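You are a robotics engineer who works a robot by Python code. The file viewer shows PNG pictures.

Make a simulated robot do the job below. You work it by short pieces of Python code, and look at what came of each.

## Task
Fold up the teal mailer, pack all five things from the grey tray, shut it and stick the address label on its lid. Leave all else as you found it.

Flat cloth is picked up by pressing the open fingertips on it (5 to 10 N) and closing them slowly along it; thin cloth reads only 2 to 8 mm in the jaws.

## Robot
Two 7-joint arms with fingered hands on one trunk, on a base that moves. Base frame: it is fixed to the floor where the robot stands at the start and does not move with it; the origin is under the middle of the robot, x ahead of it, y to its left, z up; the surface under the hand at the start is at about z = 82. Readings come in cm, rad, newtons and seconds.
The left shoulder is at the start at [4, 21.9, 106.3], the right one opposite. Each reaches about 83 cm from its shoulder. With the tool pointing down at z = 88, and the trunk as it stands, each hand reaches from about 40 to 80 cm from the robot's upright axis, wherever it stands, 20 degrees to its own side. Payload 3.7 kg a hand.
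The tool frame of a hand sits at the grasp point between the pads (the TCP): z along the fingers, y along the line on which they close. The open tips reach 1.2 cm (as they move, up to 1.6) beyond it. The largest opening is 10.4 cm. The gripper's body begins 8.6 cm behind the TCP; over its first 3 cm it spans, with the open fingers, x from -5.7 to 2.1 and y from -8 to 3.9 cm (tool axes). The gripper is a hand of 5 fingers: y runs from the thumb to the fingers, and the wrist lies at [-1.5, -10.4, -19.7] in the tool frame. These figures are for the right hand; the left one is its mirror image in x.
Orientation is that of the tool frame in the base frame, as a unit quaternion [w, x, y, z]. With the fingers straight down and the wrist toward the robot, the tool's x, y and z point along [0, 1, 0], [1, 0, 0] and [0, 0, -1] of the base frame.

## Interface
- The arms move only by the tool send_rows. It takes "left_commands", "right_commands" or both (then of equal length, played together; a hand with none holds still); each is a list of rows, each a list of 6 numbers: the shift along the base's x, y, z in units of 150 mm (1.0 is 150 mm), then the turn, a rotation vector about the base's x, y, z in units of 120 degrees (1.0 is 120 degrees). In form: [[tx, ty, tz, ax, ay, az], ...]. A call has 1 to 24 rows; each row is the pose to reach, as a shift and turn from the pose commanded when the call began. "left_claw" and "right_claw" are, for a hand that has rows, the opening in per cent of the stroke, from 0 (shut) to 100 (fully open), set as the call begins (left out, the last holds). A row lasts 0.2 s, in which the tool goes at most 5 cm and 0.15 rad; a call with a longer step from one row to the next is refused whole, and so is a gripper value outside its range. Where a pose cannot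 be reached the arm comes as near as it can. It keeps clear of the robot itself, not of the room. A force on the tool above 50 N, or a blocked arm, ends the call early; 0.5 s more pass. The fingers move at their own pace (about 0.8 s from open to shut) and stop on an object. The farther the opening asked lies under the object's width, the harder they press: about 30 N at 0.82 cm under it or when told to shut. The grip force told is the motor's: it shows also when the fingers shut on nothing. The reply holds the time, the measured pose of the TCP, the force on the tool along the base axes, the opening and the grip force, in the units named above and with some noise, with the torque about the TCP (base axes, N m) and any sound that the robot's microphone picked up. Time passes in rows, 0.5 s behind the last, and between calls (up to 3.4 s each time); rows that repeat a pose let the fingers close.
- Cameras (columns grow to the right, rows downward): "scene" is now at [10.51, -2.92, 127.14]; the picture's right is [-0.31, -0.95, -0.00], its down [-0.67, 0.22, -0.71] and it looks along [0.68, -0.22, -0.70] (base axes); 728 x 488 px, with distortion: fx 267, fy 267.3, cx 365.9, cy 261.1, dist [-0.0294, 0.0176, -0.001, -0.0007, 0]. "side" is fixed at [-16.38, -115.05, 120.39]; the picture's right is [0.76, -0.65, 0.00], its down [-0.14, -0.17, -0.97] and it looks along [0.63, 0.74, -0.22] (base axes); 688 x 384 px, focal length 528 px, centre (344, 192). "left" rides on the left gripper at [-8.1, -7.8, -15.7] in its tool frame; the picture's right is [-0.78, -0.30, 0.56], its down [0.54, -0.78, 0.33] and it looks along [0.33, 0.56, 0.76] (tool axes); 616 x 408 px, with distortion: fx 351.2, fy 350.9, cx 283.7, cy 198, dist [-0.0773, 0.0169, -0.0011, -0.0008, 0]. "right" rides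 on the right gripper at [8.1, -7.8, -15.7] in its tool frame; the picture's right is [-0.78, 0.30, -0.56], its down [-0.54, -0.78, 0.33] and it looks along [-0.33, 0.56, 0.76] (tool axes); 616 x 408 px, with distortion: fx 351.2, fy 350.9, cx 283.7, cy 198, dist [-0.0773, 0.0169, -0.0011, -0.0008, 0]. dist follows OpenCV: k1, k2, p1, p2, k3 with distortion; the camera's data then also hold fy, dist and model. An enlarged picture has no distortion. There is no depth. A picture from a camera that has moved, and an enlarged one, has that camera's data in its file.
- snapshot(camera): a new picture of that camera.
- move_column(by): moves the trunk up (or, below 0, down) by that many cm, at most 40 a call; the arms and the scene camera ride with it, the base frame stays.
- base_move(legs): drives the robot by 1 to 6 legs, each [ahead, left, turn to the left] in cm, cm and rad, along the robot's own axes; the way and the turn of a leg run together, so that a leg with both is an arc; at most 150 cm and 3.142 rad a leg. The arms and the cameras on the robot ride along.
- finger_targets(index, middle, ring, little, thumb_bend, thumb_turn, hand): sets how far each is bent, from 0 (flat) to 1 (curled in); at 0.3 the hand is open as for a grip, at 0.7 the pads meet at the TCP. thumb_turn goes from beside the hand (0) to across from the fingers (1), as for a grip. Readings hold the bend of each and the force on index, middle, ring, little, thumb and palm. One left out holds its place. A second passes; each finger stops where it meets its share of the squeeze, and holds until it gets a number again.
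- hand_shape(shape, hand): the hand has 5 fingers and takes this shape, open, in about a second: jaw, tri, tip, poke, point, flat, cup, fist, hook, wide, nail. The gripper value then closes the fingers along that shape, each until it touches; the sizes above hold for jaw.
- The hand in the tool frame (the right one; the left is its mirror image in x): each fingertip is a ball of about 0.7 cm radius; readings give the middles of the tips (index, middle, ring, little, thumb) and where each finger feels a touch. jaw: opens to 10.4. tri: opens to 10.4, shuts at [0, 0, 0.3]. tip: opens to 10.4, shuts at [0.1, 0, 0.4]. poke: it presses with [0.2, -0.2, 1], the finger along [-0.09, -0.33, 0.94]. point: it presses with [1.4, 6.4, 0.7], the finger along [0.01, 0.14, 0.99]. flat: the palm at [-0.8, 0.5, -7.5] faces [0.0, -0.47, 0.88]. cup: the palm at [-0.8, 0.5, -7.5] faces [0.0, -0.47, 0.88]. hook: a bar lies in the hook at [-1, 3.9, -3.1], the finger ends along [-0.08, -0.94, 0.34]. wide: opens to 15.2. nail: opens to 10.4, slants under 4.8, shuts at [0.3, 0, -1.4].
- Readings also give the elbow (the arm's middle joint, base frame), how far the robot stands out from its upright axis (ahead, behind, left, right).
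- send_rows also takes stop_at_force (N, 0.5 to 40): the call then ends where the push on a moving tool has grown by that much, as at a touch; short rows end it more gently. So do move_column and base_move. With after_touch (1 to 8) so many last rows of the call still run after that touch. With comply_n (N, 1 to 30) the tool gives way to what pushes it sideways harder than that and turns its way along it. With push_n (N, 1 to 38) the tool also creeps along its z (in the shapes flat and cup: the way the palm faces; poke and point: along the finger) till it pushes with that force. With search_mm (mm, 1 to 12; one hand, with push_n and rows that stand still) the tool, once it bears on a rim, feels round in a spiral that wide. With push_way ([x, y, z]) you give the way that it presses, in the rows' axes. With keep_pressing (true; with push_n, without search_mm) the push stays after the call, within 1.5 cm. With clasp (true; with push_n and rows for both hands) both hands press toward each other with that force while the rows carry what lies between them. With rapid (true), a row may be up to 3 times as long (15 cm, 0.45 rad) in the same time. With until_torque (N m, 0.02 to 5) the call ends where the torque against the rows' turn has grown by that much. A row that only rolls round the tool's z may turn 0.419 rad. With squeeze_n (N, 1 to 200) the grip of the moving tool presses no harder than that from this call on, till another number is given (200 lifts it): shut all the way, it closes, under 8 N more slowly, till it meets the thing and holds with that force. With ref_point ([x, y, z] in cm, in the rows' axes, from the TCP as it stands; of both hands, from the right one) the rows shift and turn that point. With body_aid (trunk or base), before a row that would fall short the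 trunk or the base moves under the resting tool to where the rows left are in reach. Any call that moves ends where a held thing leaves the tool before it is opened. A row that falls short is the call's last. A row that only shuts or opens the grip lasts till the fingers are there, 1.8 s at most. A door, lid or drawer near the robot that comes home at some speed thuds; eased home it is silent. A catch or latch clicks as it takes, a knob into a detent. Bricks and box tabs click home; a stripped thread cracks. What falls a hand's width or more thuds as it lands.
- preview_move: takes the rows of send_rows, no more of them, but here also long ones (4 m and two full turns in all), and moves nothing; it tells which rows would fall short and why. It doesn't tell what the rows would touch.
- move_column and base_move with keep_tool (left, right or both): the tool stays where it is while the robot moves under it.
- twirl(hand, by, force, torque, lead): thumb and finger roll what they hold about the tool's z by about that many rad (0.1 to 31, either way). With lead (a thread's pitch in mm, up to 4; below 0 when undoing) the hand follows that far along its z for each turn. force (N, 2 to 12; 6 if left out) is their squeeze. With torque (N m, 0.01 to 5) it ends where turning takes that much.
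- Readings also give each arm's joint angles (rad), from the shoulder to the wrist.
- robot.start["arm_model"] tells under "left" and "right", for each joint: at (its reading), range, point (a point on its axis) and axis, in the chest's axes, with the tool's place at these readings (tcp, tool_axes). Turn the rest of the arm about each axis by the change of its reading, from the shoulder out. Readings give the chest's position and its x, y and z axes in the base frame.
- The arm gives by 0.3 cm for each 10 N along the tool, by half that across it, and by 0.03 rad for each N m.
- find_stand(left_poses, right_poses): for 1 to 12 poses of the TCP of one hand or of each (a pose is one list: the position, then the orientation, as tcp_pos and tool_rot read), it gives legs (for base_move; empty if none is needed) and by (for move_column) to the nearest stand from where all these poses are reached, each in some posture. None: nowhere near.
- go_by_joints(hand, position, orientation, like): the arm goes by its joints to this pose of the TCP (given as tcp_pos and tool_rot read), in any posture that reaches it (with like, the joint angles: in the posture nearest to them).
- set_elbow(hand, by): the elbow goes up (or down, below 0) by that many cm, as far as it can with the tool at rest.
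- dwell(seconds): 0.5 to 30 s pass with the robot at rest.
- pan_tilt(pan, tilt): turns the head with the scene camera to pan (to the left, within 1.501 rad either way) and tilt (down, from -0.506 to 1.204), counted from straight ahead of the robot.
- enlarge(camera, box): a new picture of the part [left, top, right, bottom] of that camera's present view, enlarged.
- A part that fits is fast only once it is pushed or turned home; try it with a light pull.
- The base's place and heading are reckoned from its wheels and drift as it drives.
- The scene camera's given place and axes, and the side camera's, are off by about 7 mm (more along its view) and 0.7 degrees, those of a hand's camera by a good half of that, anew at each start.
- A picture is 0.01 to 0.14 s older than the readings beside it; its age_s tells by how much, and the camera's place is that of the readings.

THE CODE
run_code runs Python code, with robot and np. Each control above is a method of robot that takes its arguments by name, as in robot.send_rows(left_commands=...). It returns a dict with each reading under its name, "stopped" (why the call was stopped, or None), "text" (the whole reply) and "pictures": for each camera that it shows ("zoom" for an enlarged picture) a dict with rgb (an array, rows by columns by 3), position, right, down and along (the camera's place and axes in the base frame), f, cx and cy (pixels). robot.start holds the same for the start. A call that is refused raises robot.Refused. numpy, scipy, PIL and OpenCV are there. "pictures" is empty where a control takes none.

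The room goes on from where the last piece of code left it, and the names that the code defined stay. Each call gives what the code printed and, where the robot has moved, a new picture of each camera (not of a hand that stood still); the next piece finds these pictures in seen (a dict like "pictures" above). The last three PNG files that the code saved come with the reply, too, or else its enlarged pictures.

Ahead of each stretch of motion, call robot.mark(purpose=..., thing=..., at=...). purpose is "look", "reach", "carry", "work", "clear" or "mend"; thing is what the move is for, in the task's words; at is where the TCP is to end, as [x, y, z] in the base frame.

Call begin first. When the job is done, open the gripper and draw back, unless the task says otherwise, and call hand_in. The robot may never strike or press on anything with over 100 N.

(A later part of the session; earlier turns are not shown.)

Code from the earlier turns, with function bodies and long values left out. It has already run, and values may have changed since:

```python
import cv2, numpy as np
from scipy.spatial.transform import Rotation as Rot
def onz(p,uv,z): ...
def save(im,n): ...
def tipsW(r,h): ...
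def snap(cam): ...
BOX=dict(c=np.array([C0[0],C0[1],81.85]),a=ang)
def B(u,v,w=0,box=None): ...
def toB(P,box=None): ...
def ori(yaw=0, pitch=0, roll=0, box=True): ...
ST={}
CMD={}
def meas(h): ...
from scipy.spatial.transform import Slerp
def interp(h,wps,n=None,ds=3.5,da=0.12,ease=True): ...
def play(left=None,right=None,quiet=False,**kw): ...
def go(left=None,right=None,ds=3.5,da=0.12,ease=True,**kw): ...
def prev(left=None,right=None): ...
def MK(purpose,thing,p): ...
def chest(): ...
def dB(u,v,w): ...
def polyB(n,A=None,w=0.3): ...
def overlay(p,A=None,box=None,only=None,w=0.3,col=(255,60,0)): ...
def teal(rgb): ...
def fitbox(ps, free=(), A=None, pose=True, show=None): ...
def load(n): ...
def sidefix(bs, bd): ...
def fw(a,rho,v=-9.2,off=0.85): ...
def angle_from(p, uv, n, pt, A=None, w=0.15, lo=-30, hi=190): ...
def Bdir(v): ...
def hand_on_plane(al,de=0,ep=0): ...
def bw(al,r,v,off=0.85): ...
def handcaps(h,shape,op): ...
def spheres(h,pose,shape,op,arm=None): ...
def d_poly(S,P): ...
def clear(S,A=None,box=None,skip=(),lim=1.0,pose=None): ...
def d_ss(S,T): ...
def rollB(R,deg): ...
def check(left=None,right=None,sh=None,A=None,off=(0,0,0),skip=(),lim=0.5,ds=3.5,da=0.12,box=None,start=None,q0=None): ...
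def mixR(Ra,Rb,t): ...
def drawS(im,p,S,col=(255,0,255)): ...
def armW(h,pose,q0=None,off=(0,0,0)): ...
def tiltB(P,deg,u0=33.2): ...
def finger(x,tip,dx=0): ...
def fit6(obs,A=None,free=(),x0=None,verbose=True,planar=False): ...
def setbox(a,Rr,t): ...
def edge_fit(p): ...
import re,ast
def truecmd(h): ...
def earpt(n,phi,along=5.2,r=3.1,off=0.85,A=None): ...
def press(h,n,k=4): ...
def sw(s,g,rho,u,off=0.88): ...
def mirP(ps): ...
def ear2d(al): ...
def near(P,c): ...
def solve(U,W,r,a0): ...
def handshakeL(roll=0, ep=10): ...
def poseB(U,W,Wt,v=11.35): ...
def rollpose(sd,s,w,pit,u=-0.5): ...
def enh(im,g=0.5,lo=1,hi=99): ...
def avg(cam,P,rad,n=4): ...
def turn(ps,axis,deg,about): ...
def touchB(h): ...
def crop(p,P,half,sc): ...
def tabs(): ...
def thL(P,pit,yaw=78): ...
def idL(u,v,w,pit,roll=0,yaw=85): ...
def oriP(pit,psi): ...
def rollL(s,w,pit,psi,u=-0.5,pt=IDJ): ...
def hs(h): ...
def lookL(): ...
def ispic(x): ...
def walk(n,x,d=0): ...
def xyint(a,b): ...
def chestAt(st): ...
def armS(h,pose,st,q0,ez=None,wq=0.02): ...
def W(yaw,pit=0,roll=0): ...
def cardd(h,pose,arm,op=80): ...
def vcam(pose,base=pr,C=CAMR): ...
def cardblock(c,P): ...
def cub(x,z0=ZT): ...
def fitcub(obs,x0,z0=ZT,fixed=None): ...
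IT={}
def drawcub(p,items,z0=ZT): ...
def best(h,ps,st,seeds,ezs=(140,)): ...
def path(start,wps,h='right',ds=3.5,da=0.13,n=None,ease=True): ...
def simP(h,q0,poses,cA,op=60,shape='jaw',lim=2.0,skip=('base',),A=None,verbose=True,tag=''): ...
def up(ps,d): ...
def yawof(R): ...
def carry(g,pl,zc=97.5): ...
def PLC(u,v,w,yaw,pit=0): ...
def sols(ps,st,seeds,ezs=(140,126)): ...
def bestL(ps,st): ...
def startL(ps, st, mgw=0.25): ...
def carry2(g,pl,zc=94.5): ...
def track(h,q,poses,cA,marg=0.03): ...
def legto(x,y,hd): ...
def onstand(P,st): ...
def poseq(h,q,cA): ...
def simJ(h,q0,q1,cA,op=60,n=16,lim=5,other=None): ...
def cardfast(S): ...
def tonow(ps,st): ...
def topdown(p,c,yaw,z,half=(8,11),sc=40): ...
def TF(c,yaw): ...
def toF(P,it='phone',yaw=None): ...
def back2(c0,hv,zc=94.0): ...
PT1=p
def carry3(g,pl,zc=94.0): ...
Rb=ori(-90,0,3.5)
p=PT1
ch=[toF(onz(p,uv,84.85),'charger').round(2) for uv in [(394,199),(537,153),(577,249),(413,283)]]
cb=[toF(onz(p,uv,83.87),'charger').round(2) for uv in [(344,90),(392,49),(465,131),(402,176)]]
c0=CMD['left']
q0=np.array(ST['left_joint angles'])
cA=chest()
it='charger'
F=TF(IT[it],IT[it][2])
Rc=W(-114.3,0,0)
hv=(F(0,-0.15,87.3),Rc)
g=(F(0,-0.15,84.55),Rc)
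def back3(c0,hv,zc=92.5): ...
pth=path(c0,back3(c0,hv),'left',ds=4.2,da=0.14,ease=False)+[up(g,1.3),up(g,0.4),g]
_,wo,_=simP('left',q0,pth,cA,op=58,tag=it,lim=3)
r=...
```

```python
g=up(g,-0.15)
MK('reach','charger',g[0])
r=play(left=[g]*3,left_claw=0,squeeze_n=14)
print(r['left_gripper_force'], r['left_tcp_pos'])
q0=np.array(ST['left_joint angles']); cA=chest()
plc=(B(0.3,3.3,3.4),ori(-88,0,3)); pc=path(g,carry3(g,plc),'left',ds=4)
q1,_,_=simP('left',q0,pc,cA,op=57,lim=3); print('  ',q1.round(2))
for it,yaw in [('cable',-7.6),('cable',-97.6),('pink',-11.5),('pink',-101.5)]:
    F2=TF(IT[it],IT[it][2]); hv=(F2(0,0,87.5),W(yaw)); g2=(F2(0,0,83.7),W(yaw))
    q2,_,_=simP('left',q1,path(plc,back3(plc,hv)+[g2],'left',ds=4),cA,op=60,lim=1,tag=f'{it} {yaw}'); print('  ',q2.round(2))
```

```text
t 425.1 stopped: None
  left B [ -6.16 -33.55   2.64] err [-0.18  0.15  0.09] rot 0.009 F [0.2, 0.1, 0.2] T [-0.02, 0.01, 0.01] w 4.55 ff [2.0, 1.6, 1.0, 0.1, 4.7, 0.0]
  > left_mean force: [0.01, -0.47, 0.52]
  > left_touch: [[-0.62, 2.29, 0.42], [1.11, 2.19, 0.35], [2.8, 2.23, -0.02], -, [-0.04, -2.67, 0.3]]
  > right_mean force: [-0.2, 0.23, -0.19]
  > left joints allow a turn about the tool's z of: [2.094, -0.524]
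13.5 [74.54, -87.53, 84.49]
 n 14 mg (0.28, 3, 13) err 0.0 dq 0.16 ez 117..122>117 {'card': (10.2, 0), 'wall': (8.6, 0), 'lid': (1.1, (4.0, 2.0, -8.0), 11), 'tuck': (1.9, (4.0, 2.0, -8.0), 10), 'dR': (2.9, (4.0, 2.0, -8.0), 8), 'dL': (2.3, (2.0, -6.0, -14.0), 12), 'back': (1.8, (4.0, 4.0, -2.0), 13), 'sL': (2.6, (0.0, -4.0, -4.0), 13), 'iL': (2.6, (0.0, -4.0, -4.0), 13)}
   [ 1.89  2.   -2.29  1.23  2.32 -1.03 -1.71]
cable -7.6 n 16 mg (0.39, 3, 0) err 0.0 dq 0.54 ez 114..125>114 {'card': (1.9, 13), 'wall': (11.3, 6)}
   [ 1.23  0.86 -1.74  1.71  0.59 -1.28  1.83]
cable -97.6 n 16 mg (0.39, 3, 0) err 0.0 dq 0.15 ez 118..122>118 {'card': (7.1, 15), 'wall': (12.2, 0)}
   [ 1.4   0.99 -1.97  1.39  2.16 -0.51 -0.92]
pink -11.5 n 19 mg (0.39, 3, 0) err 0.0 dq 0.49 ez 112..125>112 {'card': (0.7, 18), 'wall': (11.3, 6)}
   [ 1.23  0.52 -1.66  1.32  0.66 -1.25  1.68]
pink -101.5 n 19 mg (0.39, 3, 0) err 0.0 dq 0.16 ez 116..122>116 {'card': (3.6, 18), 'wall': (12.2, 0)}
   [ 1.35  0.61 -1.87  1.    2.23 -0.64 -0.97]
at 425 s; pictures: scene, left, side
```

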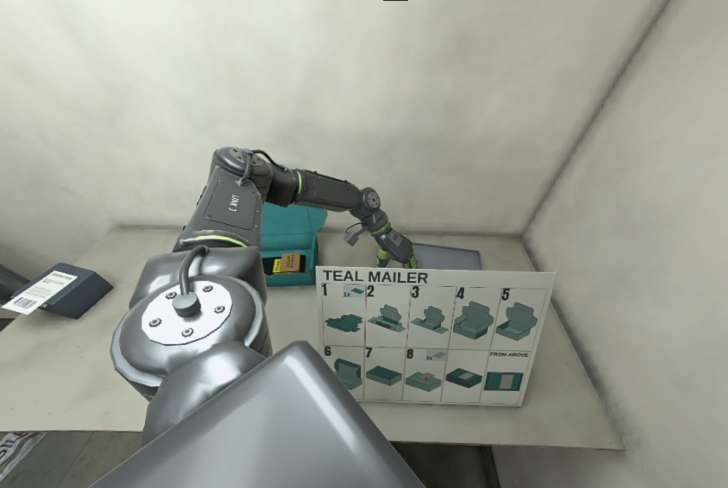

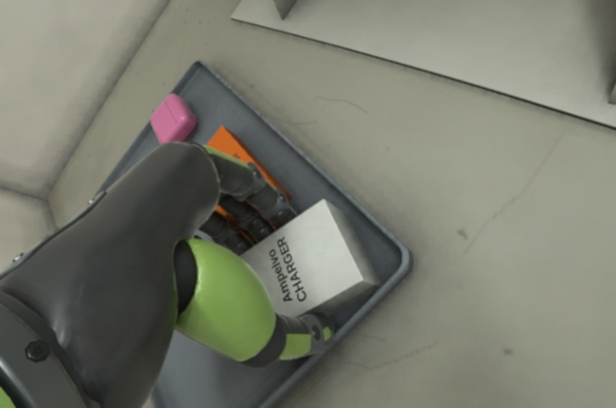

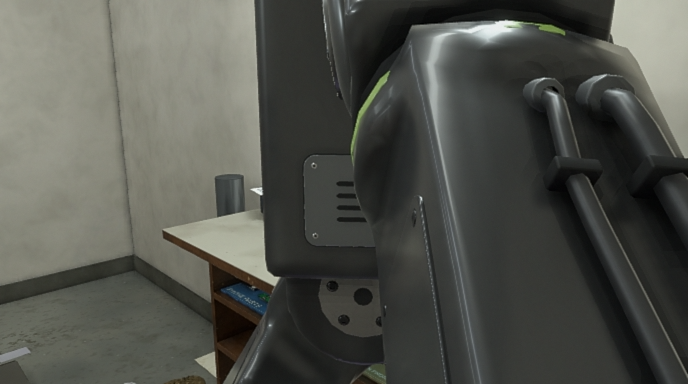

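```python
Rb=ori(-89,0,3); plc=(B(0.1,3.3,4.2),Rb)
w=carry3(g,plc); w[3]=(w[3][0]+dB(-0.6,0,0),w[3][1]); w[4]=(w[4][0]+dB(-0.4,0,0),w[4][1])
pc=path(g,w,'left',ds=3.8)
_,wo,_=simP('left',q0,pc,cA,op=50,lim=3); assert min(v[0] for v in wo.values())>1
MK('carry','charger',B(0.1,3.3,3.3))
r=play(left=pc)
if not r['stopped']:
    r=play(left=interp('left',[(B(0.2,3.3,2.9),ori(-89,0,1.5))],n=3,ease=False),stop_at_force=2.0)
```

```text
n 14 mg (0.32, 3, 13) err 0.0 dq 0.15 ez 117..122>117 {'card': (10.2, 0), 'wall': (8.6, 0), 'lid': (1.4, (4.0, 2.0, -8.0), 13), 'tuck': (2.2, (2.0, -10.0, -20.0), 13), 'back': (2.2, (4.0, 4.0, -2.0), 13), 'dL': (2.4, (1.0, -7.0, -15.0), 13), 'sL': (2.9, (0.0, -3.0, -3.0), 13), 'iL': (2.9, (0.0, -3.0, -3.0), 13)}
t 429.1 stopped: None
  left B [-0.16  3.31  4.14] err [-0.26  0.01 -0.06] rot 0.006 F [0.7, 0.0, 0.1] T [0.0, -0.02, 0.0] w 4.14 ff [7.1, 5.0, 2.4, 0.1, 14.5, 0.0]
  > left_touch: [[-0.6, 2.28, 0.39], [1.08, 2.28, 0.45], [2.82, 2.27, 0.06], -, [0.03, -2.68, 0.35]]
  > left joints allow a turn about the tool's z of: [1.745, -0.873]
t 430.3 stopped: stopped in row 3 (left hand): the force on the tool changed by as much as was asked; the commanded pose now lies on the row's line, as far along as the tool got
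  left B [0.21 3.17 3.6 ] err [ 0.01 -0.13  0.7 ] rot 0.010 F [-0.1, 0.0, 0.7] T [0.03, 0.05, 0.03] w 4.14 ff [7.4, 5.3, 2.4, 0.0, 15.1, 0.0]
  > left_touch: [[-0.59, 2.38, 0.42], [1.1, 2.33, 0.36], [2.87, 2.29, -0.02], -, [-0.03, -2.76, 0.31]]
  > left joints allow a turn about the tool's z of: [1.571, -0.873]
  > stopped in row 3 (left hand): the force on the tool changed by as much as was asked; the commanded pose now lies on the row's line, as far along as the tool got
at 430 s; pictures: scene, left, side
```

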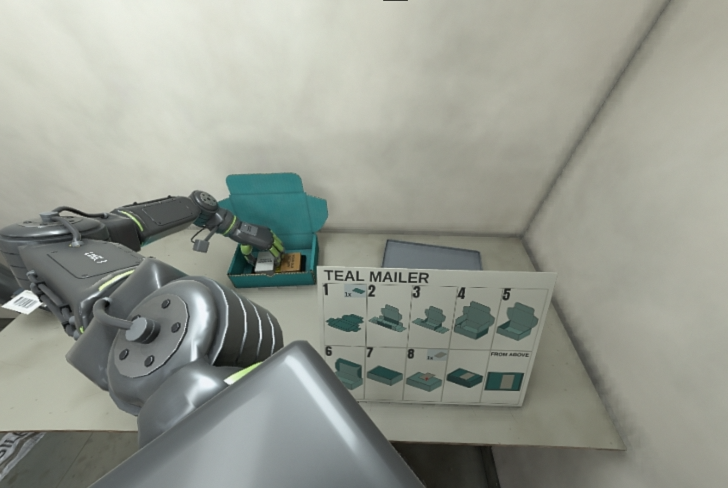

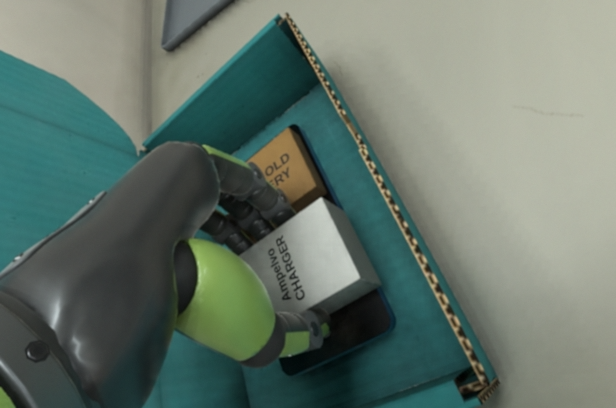

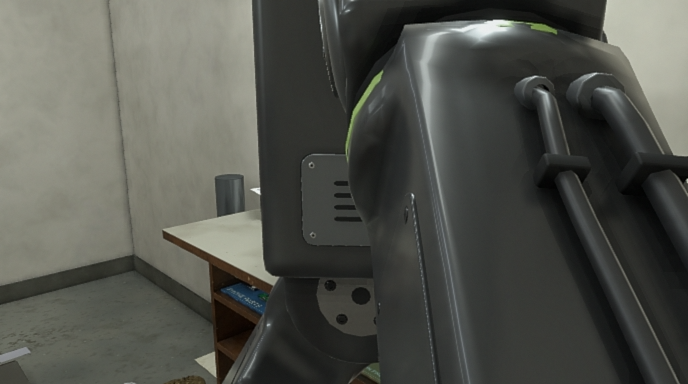

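```python
c0=CMD['left']; q0=np.array(ST['left_joint angles']); cA=chest()
it='cable'; F=TF(IT[it],IT[it][2]); Rc=W(-97.6,0,0); hv=(F(-0.3,-0.34,87.0),Rc); g=(F(-0.3,-0.34,83.75),Rc)
w=back3(c0,hv); w[0]=(w[0][0]+dB(-0.5,-0.3,0),w[0][1])
p1=[c0,up(c0,0.3),up(c0,2.0),w[0]]
p2=path(w[0],w[1:],'left',ds=4.2,da=0.14,ease=False)+[up(g,1.5),up(g,0.5),g]
q1,wo,_=simP('left',q0,p1,cA,op=52,tag=it,lim=3); q2,wo2,_=simP('left',q1,p2,cA,op=97,tag=it,lim=3)
assert min(v[0] for v in list(wo.values())+list(wo2.values()))>0.6
MK('clear','charger',w[0][0])
r=play(left=p1,left_claw=52)
if r['left_gripper_force']<3 and not r['stopped']:
    MK('reach','cable',g[0])
    r=play(left=p2,left_claw=97)
```

```text
cable n 4 mg (0.27, 3, 0) err 0.0 dq 0.10 ez 117..118>118 {'back': (2.0, (4.0, 4.0, -2.0), 0), 'lid': (1.1, (4.0, 2.0, -8.0), 2), 'tuck': (1.8, (2.0, -10.0, -20.0), 0), 'dL': (2.0, (1.0, -7.0, -16.0), 0), 'sL': (3.0, (0.0, -4.0, -4.0), 0), 'iL': (3.0, (0.0, -4.0, -3.0), 0), 'card': (18.6, 0), 'wall': (12.2, 0)}
cable n 15 mg (0.52, 3, 9) err 0.0 dq 0.12 ez 118..122>118 {'lid': (2.3, (4.0, 2.0, -8.0), 0), 'tuck': (2.5, (1.0, -10.0, -20.0), 1), 'card': (7.2, 14), 'wall': (12.4, 4), 'oR': (2.8, (1.0, 6.0, 0.0), 1), 'sR': (2.4, (1.0, 6.0, 0.0), 1), 'iR': (2.4, (1.0, 6.0, 0.0), 1)}
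t 432.3 stopped: None
  left B [-0.26  3.09  7.34] err [ 0.03  0.22 -0.11] rot 0.003 F [-0.5, -0.1, 0.2] T [-0.01, -0.02, 0.02] w 5.4 ff [0.1, 0.0, 0.0, 0.0, 0.1, 0.0]
  > left joints allow a turn about the tool's z of: [1.745, -0.873]
t 436.4 stopped: None
  left B [ -9.17 -42.54   1.85] err [-0.26  0.26 -0.05] rot 0.002 F [-0.5, -0.7, -0.6] T [0.02, -0.01, 0.02] w 9.8 ff [0.0, 0.0, 0.1, 0.0, 0.0, 0.1]
  > left joints allow a turn about the tool's z of: [1.745, -0.175]
at 436 s; pictures: scene, left, side
```

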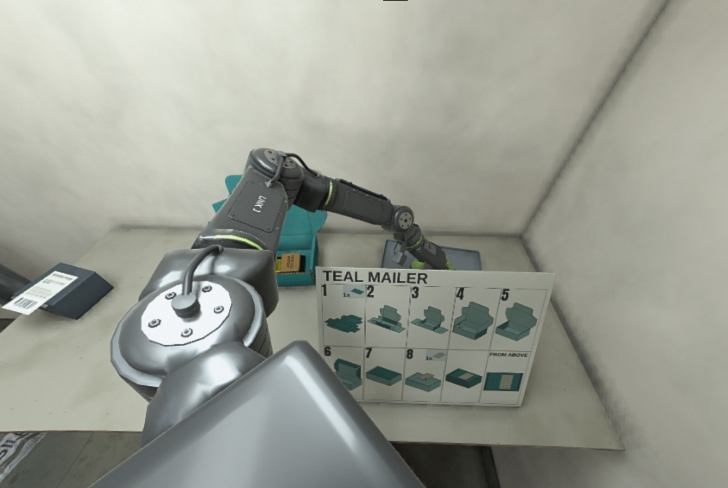

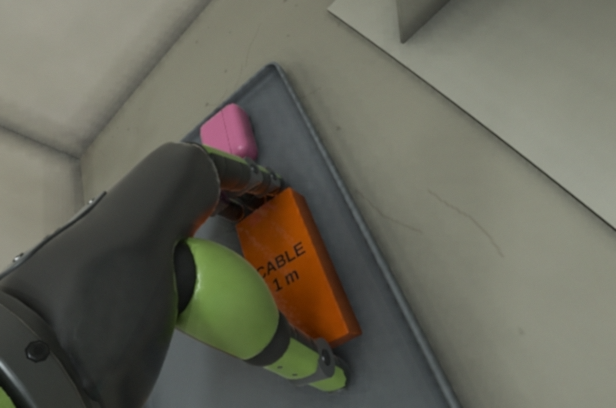

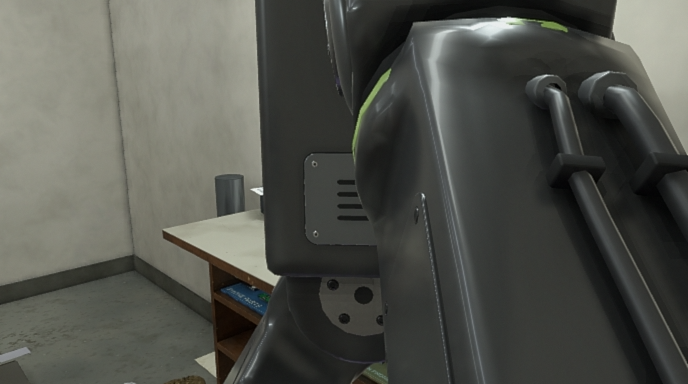

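```python
r=play(left=[g]*3,left_claw=0,squeeze_n=12)
print(r['left_gripper_force'], r['left_tcp_pos'])
q0=np.array(ST['left_joint angles']); cA=chest()
Rb=ori(-89,0,2); plc=(B(-0.2,2.9,5.3),Rb)
w=carry3(g,plc); w[3]=(w[3][0]+dB(-0.6,0,0),w[3][1]); w[4]=(w[4][0]+dB(-0.4,0,0.5),w[4][1])
pc=path(g,w,'left',ds=3.8)
_,wo,_=simP('left',q0,pc,cA,op=92,lim=3)
```

```text
t 437.6 stopped: None
  left B [ -9.16 -42.55   1.84] err [-0.25  0.26 -0.06] rot 0.003 F [-0.5, 0.4, 0.0] T [-0.02, 0.01, 0.01] w 8.25 ff [6.5, 2.9, 1.9, 0.0, 11.2, 0.0]
  > left_mean force: [-0.24, 0.2, 0.33]
  > left_touch: [[-0.53, 4.55, 0.1], [1.21, 4.43, 0.41], [2.82, 4.49, 0.01], -, [-0.04, -4.39, 0.21]]
  > right_mean force: [0.22, 0.12, 0.18]
  > left joints allow a turn about the tool's z of: [1.745, -0.175]
11.8 [72.75, -96.84, 83.69]
 n 16 mg (0.36, 3, 15) err 0.0 dq 0.12 ez 117..122>117 {'card': (7.4, 2), 'wall': (12.5, 15), 'lid': (1.5, (4.0, 2.0, -8.0), 15), 'tuck': (2.0, (2.0, -10.0, -20.0), 15), 'efL': (1.7, (0.0, -5.0, 0.0), 15), 'ebL': (1.8, (0.0, -5.0, 0.0), 15), 'dL': (2.4, (2.0, -7.0, -15.0), 15), 'oL': (1.9, (0.0, -5.0, 0.0), 14), 'sL': (1.3, (0.0, -5.0, 0.0), 14), 'iL': (1.3, (0.0, -5.0, 0.0), 14), 'back': (2.4, (4.0, 5.0, -1.0), 15)}
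at 438 s; pictures: scene, left, side
```

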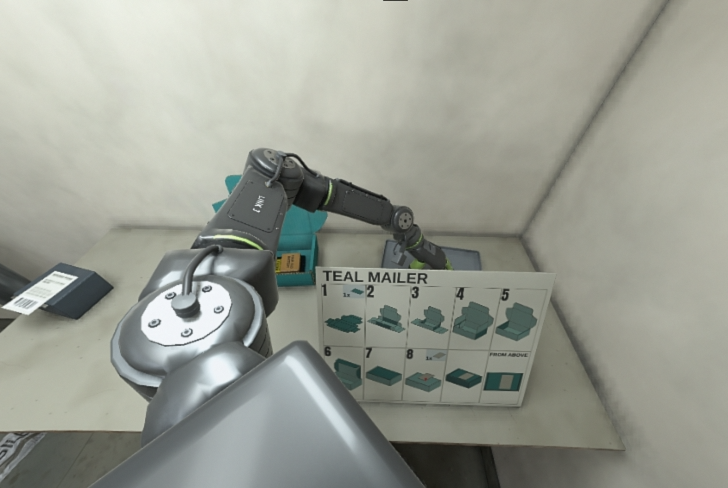

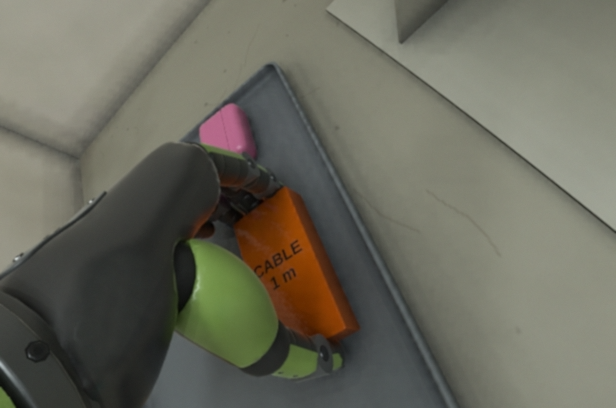

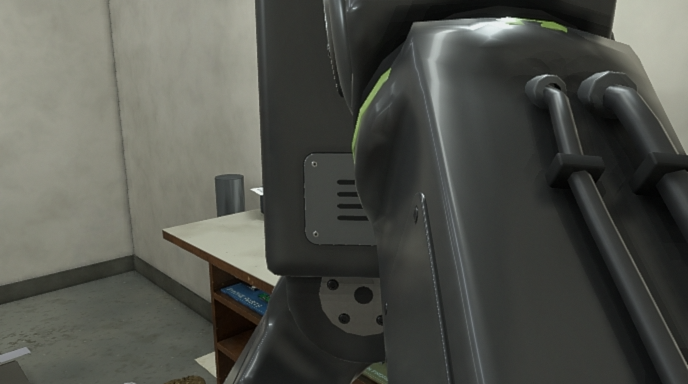

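```python
w[-1]=(B(-0.2,3.0,6.1),Rb); pc=path(g,w,'left',ds=3.8)
MK('carry','cable',B(-0.1,3.0,5.3))
r=play(left=pc)
if not r['stopped']:
    r=play(left=interp('left',[(B(-0.1,3.0,4.8),ori(-89,0,1))],n=3,ease=False),stop_at_force=2.0)
p=snap('left'); save(topdown(p,BOX['c'],np.degrees(BOX['a']),84.35,half=(9,12),sc=30),'b.png')
```

```text
t 441.7 stopped: None
  left B [-0.1   3.47  5.86] err [ 0.1   0.47 -0.24] rot 0.006 F [0.3, -0.6, -0.5] T [0.01, 0.01, 0.02] w 8.33 ff [6.7, 2.8, 1.8, 0.0, 11.4, 0.0]
  > left_touch: [[-0.58, 4.53, 0.06], [1.12, 4.5, 0.38], [2.8, 4.43, 0.11], -, [-0.03, -4.38, 0.05]]
  > left joints allow a turn about the tool's z of: [1.745, -0.873]
t 442.9 stopped: stopped in row 3 (left hand): the force on the tool changed by as much as was asked; the commanded pose now lies on the row's line, as far along as the tool got
  left B [-0.1   3.21  5.49] err [0.   0.21 0.69] rot 0.013 F [-0.6, 0.7, 0.0] T [0.03, 0.03, -0.03] w 8.41 ff [6.7, 3.1, 1.7, 0.1, 11.5, 0.0]
  > left_touch: [[-0.58, 4.45, 0.11], [1.1, 4.44, 0.4], [2.78, 4.53, 0.06], -, [-0.08, -4.4, 0.12]]
  > left joints allow a turn about the tool's z of: [1.745, -0.873]
  > stopped in row 3 (left hand): the force on the tool changed by as much as was asked; the commanded pose now lies on the row's line, as far along as the tool got
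at 443 s; pictures: scene, left, side, b.png
```

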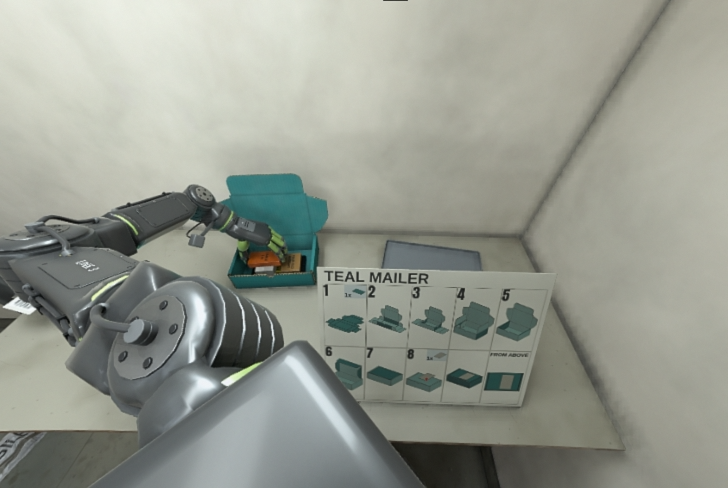

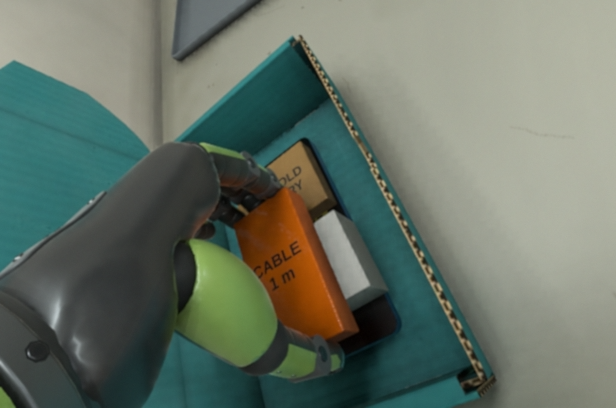

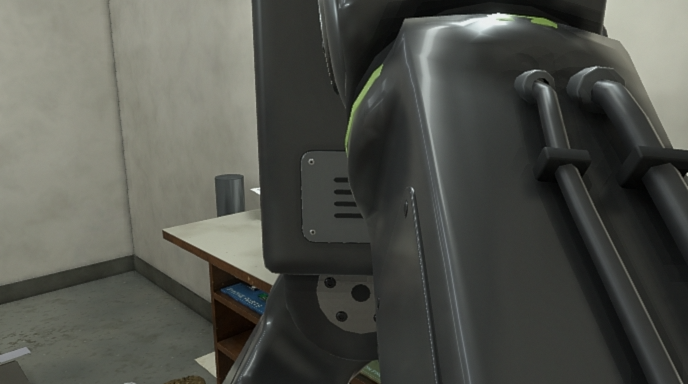

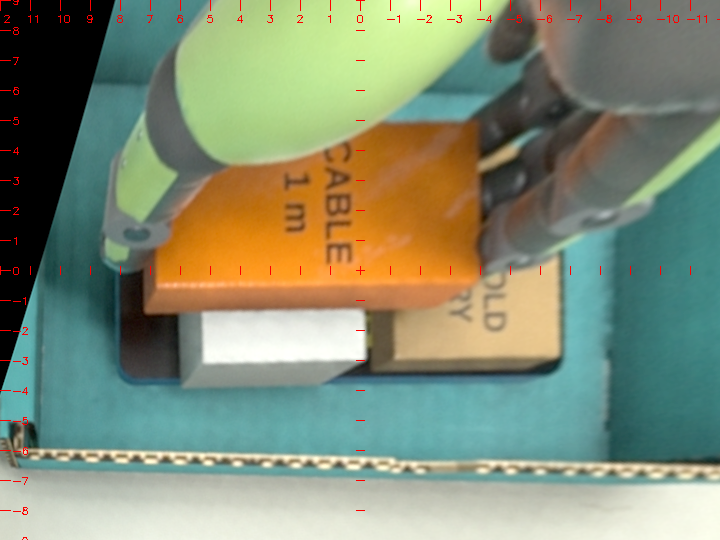

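```python
c0=CMD['left']; q0=np.array(ST['left_joint angles']); cA=chest()
it='pink'; F=TF(IT[it],IT[it][2]); Rc=W(-100,0,-3); hv=(F(-0.3,0.6,87.0),Rc); g=(F(-0.3,0.6,83.8),Rc)
w=back3(c0,hv); w[0]=(np.r_[w[0][0][:2],90.0]+dB(-0.5,-0.3,0),w[0][1]); w[3]=(w[3][0]+[1.0,0,0.5],w[3][1])
p1=[c0,up(c0,0.3),up(c0,1.6),w[0]]
p2=path(w[0],w[1:],'left',ds=4.2,da=0.14,ease=False); p2=p2[:-1]+[up(hv,1.0),hv]
q1,wo,_=simP('left',q0,p1,cA,op=92,tag=it,lim=3); q2,wo2,_=simP('left',q1,p2+[g],cA,op=65,tag=it,lim=3)
assert min(v[0] for v in list(wo.values())+list(wo2.values()))>0.6
MK('clear','cable',w[0][0])
r=play(left=p1,left_claw=92)
if r['left_gripper_force']<3 and not r['stopped']:
    MK('reach','pink case',hv[0])
    r=play(left=p2,left_claw=64)
    p=snap('left'); save(drawcub(p,[IT['pink']],82.3),'a.png')
    save(topdown(p,IT['pink'][:2],-7.6,83.3,half=(7,8),sc=40),'b.png')
```

```text
pink n 4 mg (0.35, 3, 0) err 0.0 dq 0.06 ez 117..118>118 {'back': (2.4, (4.0, 5.0, -2.0), 0), 'lid': (1.3, (4.0, 2.0, -8.0), 2), 'tuck': (2.0, (2.0, -10.0, -20.0), 0), 'efL': (1.4, (-0.0, -5.0, 0.0), 0), 'ebL': (1.5, (-0.0, -5.0, 0.0), 0), 'dL': (2.2, (1.0, -6.0, -14.0), 0), 'oL': (1.6, (-0.0, -5.0, 0.0), 0), 'sL': (1.0, (-0.0, -5.0, 0.0), 2), 'iL': (1.0, (-0.0, -5.0, 0.0), 0), 'card': (18.9, 0), 'wall': (12.4, 0)}
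pink n 17 mg (0.39, 3, 7) err 0.0 dq 0.12 ez 117..123>117 {'lid': (2.5, (4.0, 2.0, -8.0), 0), 'tuck': (2.2, (1.0, -10.0, -20.0), 3), 'card': (4.4, 16), 'wall': (10.7, 12), 'oR': (2.7, (1.0, 4.0, 0.0), 2), 'sR': (2.7, (-1.0, 4.0, 0.0), 2), 'iR': (2.7, (-1.0, 4.0, 0.0), 2)}
t 444.9 stopped: None
  left B [-0.77  2.86  8.11] err [-0.17 -0.04 -0.04] rot 0.002 F [0.7, -0.3, -0.4] T [-0.01, -0.01, -0.02] w 9.52 ff [0.0, 0.1, 0.0, 0.1, 0.0, 0.1]
  > left joints allow a turn about the tool's z of: [1.92, -0.873]
t 449.1 stopped: None
  left B [-10.48 -54.04   5.1 ] err [ 0.11 -0.13 -0.05] rot 0.003 F [0.3, -0.2, -0.9] T [0.01, -0.02, -0.01] w 6.78 ff [0.0, 0.0, 0.1, 0.1, 0.0, 0.0]
  > left joints allow a turn about the tool's z of: [0.524, -0.349]
at 449 s; pictures: scene, left, side, a.png, b.png
```

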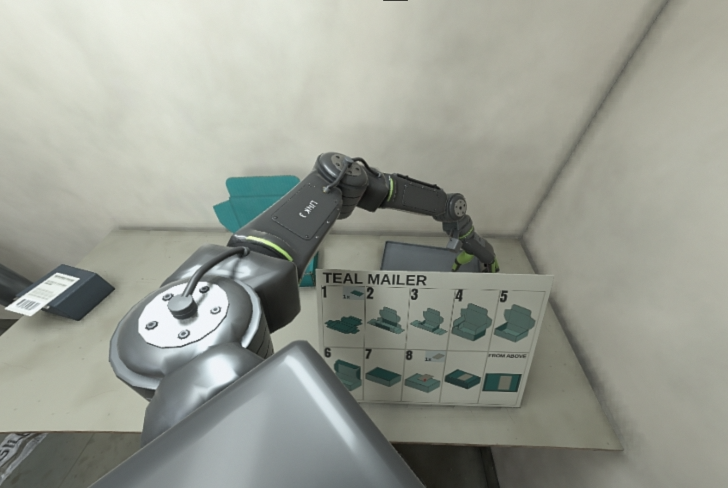

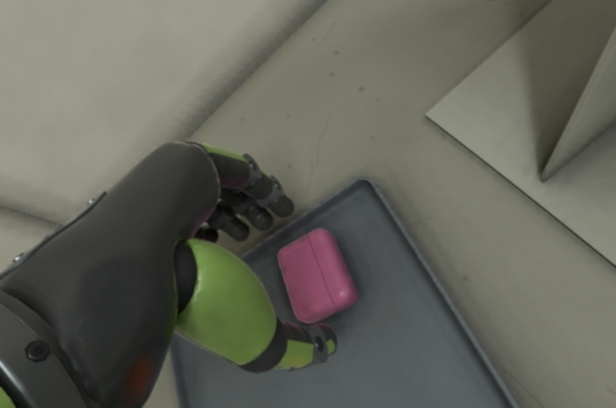

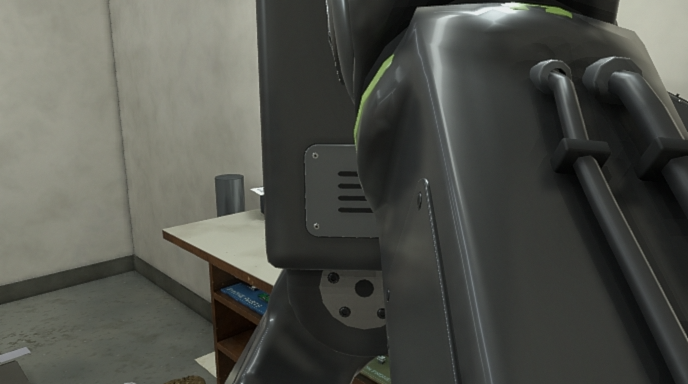

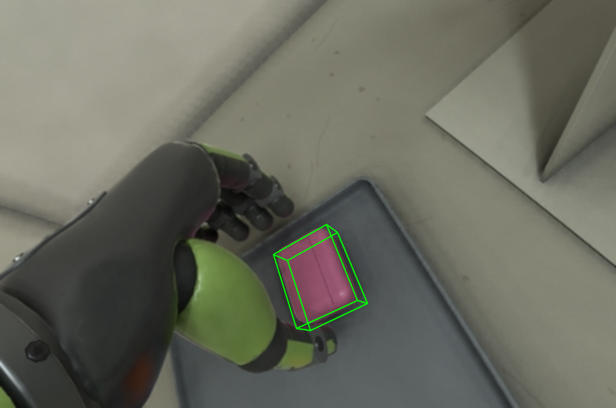

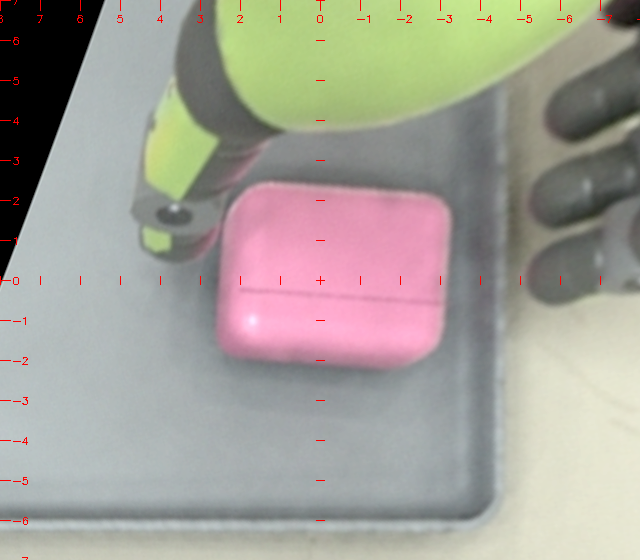

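```python
g=(F(-0.35,0.72,83.9),Rc)
MK('reach','pink case',g[0])
r=play(left=[up(g,2.2),up(g,1.2),up(g,0.5),g],stop_at_force=3)
print(toF(tipsW(r,'left'),'pink').round(2))
if meas('left')[0][2]<84.05:
    g=(F(-0.35,0.25,83.85),Rc)
    r=play(left=[g]*3,left_claw=0,squeeze_n=12); print(r['left_gripper_force'])
```

```text
t 450.7 stopped: None
  left B [-10.72 -53.69   1.96] err [-0.11  0.09 -0.09] rot 0.003 F [0.3, 0.3, 0.3] T [-0.07, -0.01, 0.02] w 6.74 ff [0.0, 0.7, 0.0, 0.0, 0.1, 0.0]
  > left_touch: [-, [1.11, 4.83, 0.39], -, -, -]
  > left joints allow a turn about the tool's z of: [0.524, -0.349]
[[-0.98 -3.29 83.38]
 [ 0.67 -3.19 83.35]
 [ 2.36 -3.32 83.65]
 [ 3.82 -3.45 84.78]
 [-0.58  4.81 83.47]]
t 451.8 stopped: None
  left B [-10.88 -54.25   1.92] err [-0.13 -0.03 -0.08] rot 0.003 F [-0.4, 0.1, 0.6] T [0.01, 0.0, -0.01] w 4.88 ff [1.0, 0.0, 0.3, 0.0, 1.1, 0.1]
  > left_mean force: [0.17, -0.13, 0.71]
  > left_touch: [[-0.56, 2.26, 0.4], -, -, -, [0.02, -2.95, 0.31]]
  > right_mean force: [-0.05, -0.02, -0.07]
  > left joints allow a turn about the tool's z of: [0.524, -0.349]
7.0
at 452 s; pictures: scene, left, side
```

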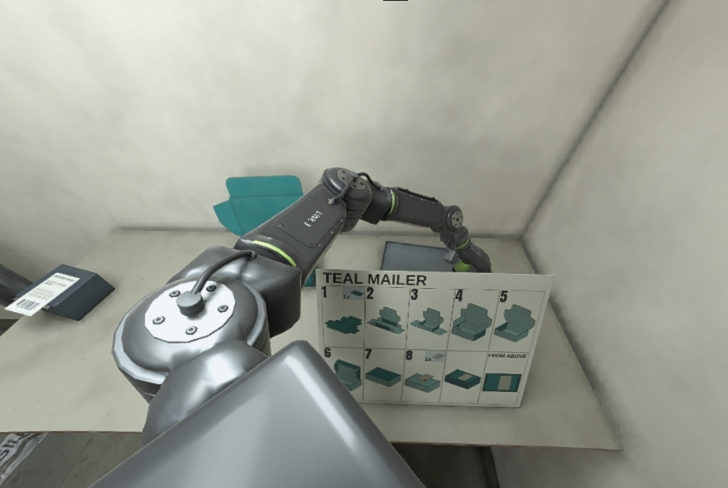

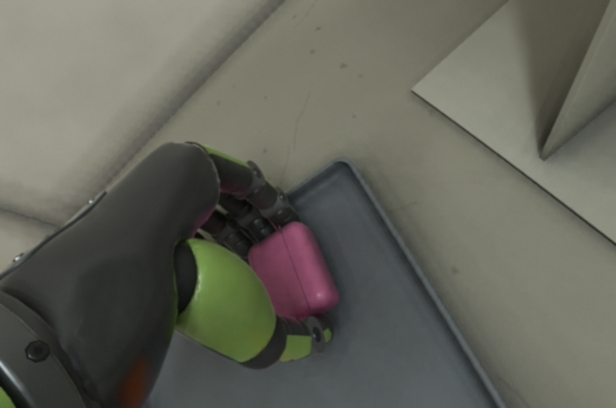

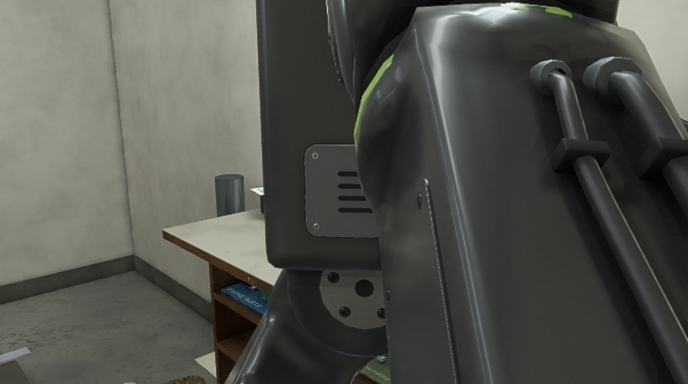

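```python
q0=np.array(ST['left_joint angles']); cA=chest()
for yaw in (0,-12):
    Rb=ori(yaw,0,-2); plc=(B(0.8,-4.6,4.8),Rb)
    sl=Slerp([0,1],Rot.concatenate([g[1],Rb])); e=B(-1.0,-17,0)
    w=[up(g,4.5),(np.array([76.5,-92,92.5]),sl(0.2)),(np.r_[e[:2],93.5],sl(0.72)),(B(-0.3,-7,11),sl(0.97)),(B(0.5,-4.6,8.3),Rb),plc]
    pc=path(g,w,'left',ds=3.8)
    q1,wo,_=simP('left',q0,pc,cA,op=52,lim=3); print(q1.round(2))
```

```text
n 20 mg (0.03, 3, 8) err 0.0 dq 0.26 ez 110..125>110 {'card': (5.3, 0), 'wall': (9.5, 11), 'dR': (0.7, (4.0, 5.0, -4.0), 13), 'lid': (0.8, (4.0, 5.0, -4.0), 19), 'tuck': (2.1, (4.0, 2.0, -8.0), 14), 'back': (1.3, (1.0, 4.0, -2.0), 19)}
[ 2.22  2.24 -2.41  1.93  0.59 -1.01  1.  ]
 n 19 mg (0.12, 3, 8) err 0.0 dq 0.23 ez 112..125>112 {'card': (5.3, 0), 'wall': (9.4, 11), 'dR': (0.5, (4.0, 5.0, -4.0), 13), 'lid': (0.0, (4.0, 5.0, -4.0), 17), 'tuck': (1.6, (4.0, 2.0, -8.0), 14), 'back': (0.9, (4.0, 4.0, -2.0), 18)}
[ 2.15  2.24 -2.35  1.88  0.75 -0.85  0.73]
at 452 s; pictures: none, as the robot has not moved
```

```python
t=robot.preview_move(left_commands=[[0,0,0,0,0,0]])['text']
T=np.array(ast.literal_eval(re.search(r'left fingertips at the last pose[^\[]*(\[\[.*?\]\])',t).group(1)))
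TT=g[1].inv().apply(T-g[0]); print(TT.round(2))
Rb=ori(0,3,-2); plc=(B(0.6,-4.9,4.8),Rb)
print(toB(plc[0]+Rb.apply(TT)).round(1))
sl=Slerp([0,1],Rot.concatenate([g[1],Rb])); e=B(-2.4,-17,0)
w=[up(g,4.5),(np.array([76.0,-92,92.5]),sl(0.15)),(np.r_[e[:2],93.0],sl(0.62)),(B(-1.2,-7.5,10.5),sl(0.95)),(B(0.1,-4.9,8.0),Rb),plc]
pc=path(g,w,'left',ds=3.8)
q1,wo,_=simP('left',q0,pc,cA,op=52,lim=3); print(q1.round(2))
prev(left=pc)
```

```text
[[-0.79  2.96  0.49]
 [ 0.96  3.06  0.5 ]
 [ 2.62  2.76  0.11]
 [ 4.01  2.91 -1.06]
 [-0.21 -3.54  0.36]]
[[ 3.6 -5.7  4.5]
 [ 3.7 -4.   4.4]
 [ 3.4 -2.3  4.7]
 [ 3.5 -0.9  5.9]
 [-2.9 -5.1  4.3]]
 n 21 mg (0.14, 3, 20) err 0.0 dq 0.23 ez 111..124>111 {'card': (5.3, 0), 'wall': (10.7, 11), 'dR': (1.9, (4.0, 5.0, -4.0), 14), 'lid': (1.2, (-1.0, 5.0, -3.0), 20), 'oR': (3.0, (-0.0, -3.0, 0.0), 15), 'sR': (2.8, (-0.0, -3.0, 0.0), 15), 'iR': (2.8, (-0.0, -3.0, 0.0), 15), 'back': (1.6, (1.0, 4.0, -2.0), 20)}
[ 2.19  2.25 -2.43  1.96  0.5  -0.98  1.09]
every row is in reach
left fingertips at the last pose, as now bent (base frame): [[80.3, -58.4, 86.4], [80.1, -56.7, 86.3], [79.6, -55.1, 86.6], [79.5, -53.6, 87.8], [73.8, -58.7, 86.1]]
at 452 s; pictures: scene, side
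```

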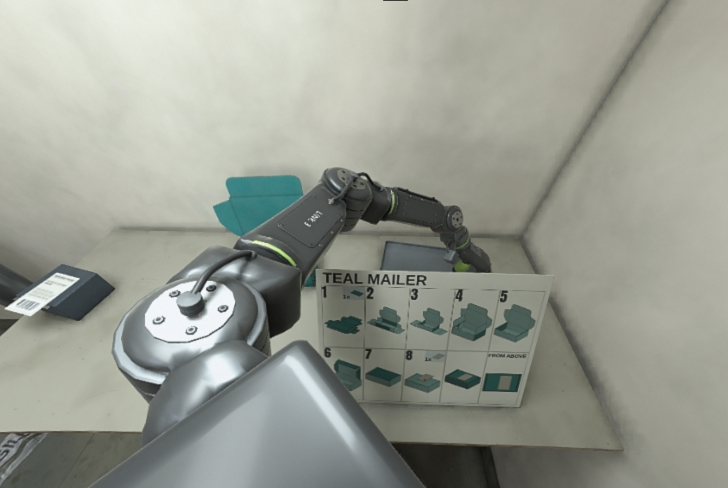

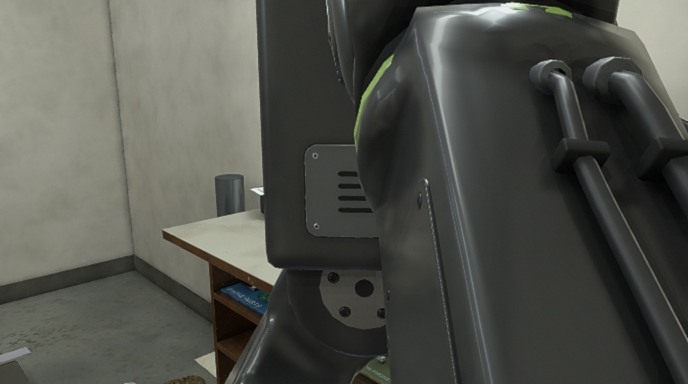

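```python
pc=path(g,w[:-1],'left',ds=3.8)
MK('carry','pink case',plc[0]-[0,0,0.8])
r=play(left=pc)
p=snap('left'); save(overlay(p),'a.png'); save(topdown(p,BOX['c'],np.degrees(BOX['a']),84.4,half=(9,12),sc=30),'b.png')
```

```text
t 457.0 stopped: None
  left B [ 0.12 -4.84  7.94] err [ 0.02  0.06 -0.06] rot 0.005 F [-0.4, -0.7, -0.4] T [0.01, -0.04, 0.01] w 4.48 ff [6.0, 4.8, 2.6, 0.0, 12.3, 0.1]
  > left_touch: [[-0.63, 2.34, 0.45], [1.14, 2.29, 0.44], [2.32, 2.46, 0.12], -, [0.09, -2.9, 0.33]]
  > left joints allow a turn about the tool's z of: [0.524, -2.094]
at 457 s; pictures: scene, left, side, a.png, b.png
```

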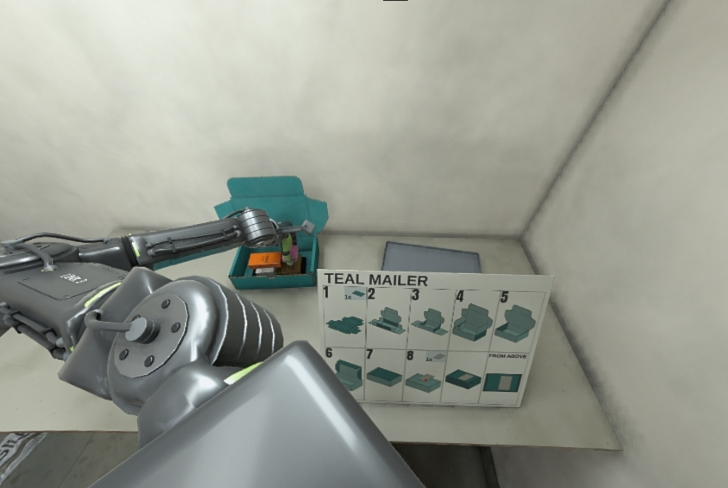

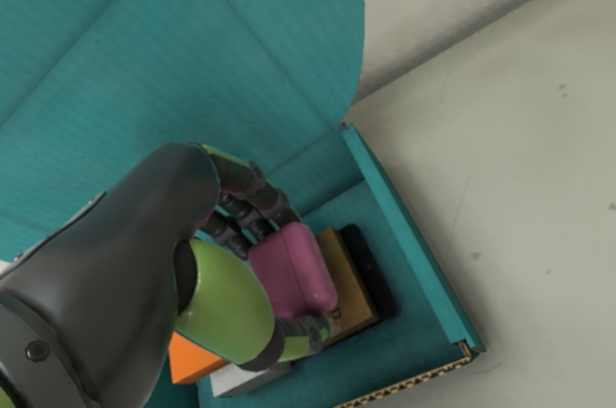

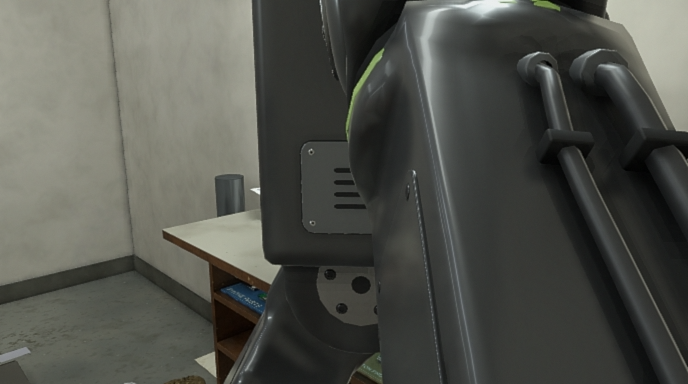

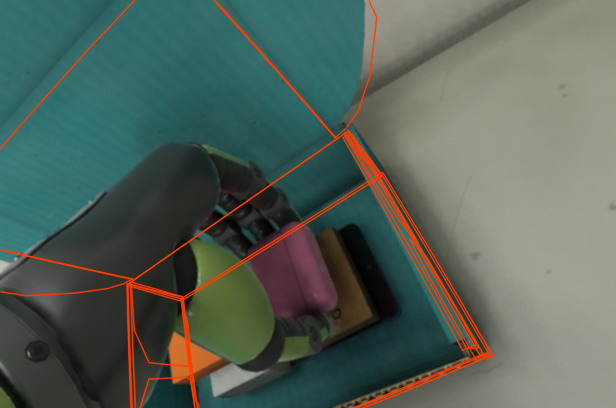

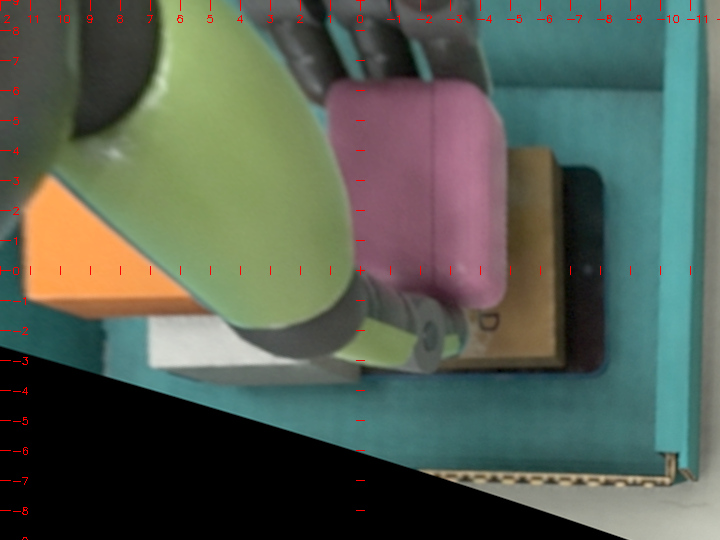

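```python
MK('carry','pink case',B(0.65,-4.7,4.1))
r=play(left=[(B(0.55,-4.75,6.6),Rb),(B(0.65,-4.7,5.3),Rb),(B(0.65,-4.7,4.8),Rb),(B(0.65,-4.7,4.3),Rb),(B(0.65,-4.7,3.7),ori(0,2,-2.5))],stop_at_force=2.0)
```

```text
t 459.4 stopped: stopped in row 5 (left hand): the force on the tool changed by as much as was asked; the commanded pose now lies on the row's line, as far along as the tool got
  left B [ 0.54 -4.66  4.1 ] err [-0.11  0.04  0.4 ] rot 0.014 F [0.1, 0.2, 1.3] T [-0.02, 0.04, 0.01] w 4.49 ff [6.3, 4.7, 2.0, 0.0, 12.8, 0.0]
  > left_touch: [[-0.67, 2.42, 0.47], [1.13, 2.25, 0.38], [2.39, 2.27, 0.0], -, [0.0, -2.82, 0.36]]
  > left joints allow a turn about the tool's z of: [0.524, -2.094]
  > stopped in row 5 (left hand): the force on the tool changed by as much as was asked; the commanded pose now lies on the row's line, as far along as the tool got
at 459 s; pictures: scene, left, side
```

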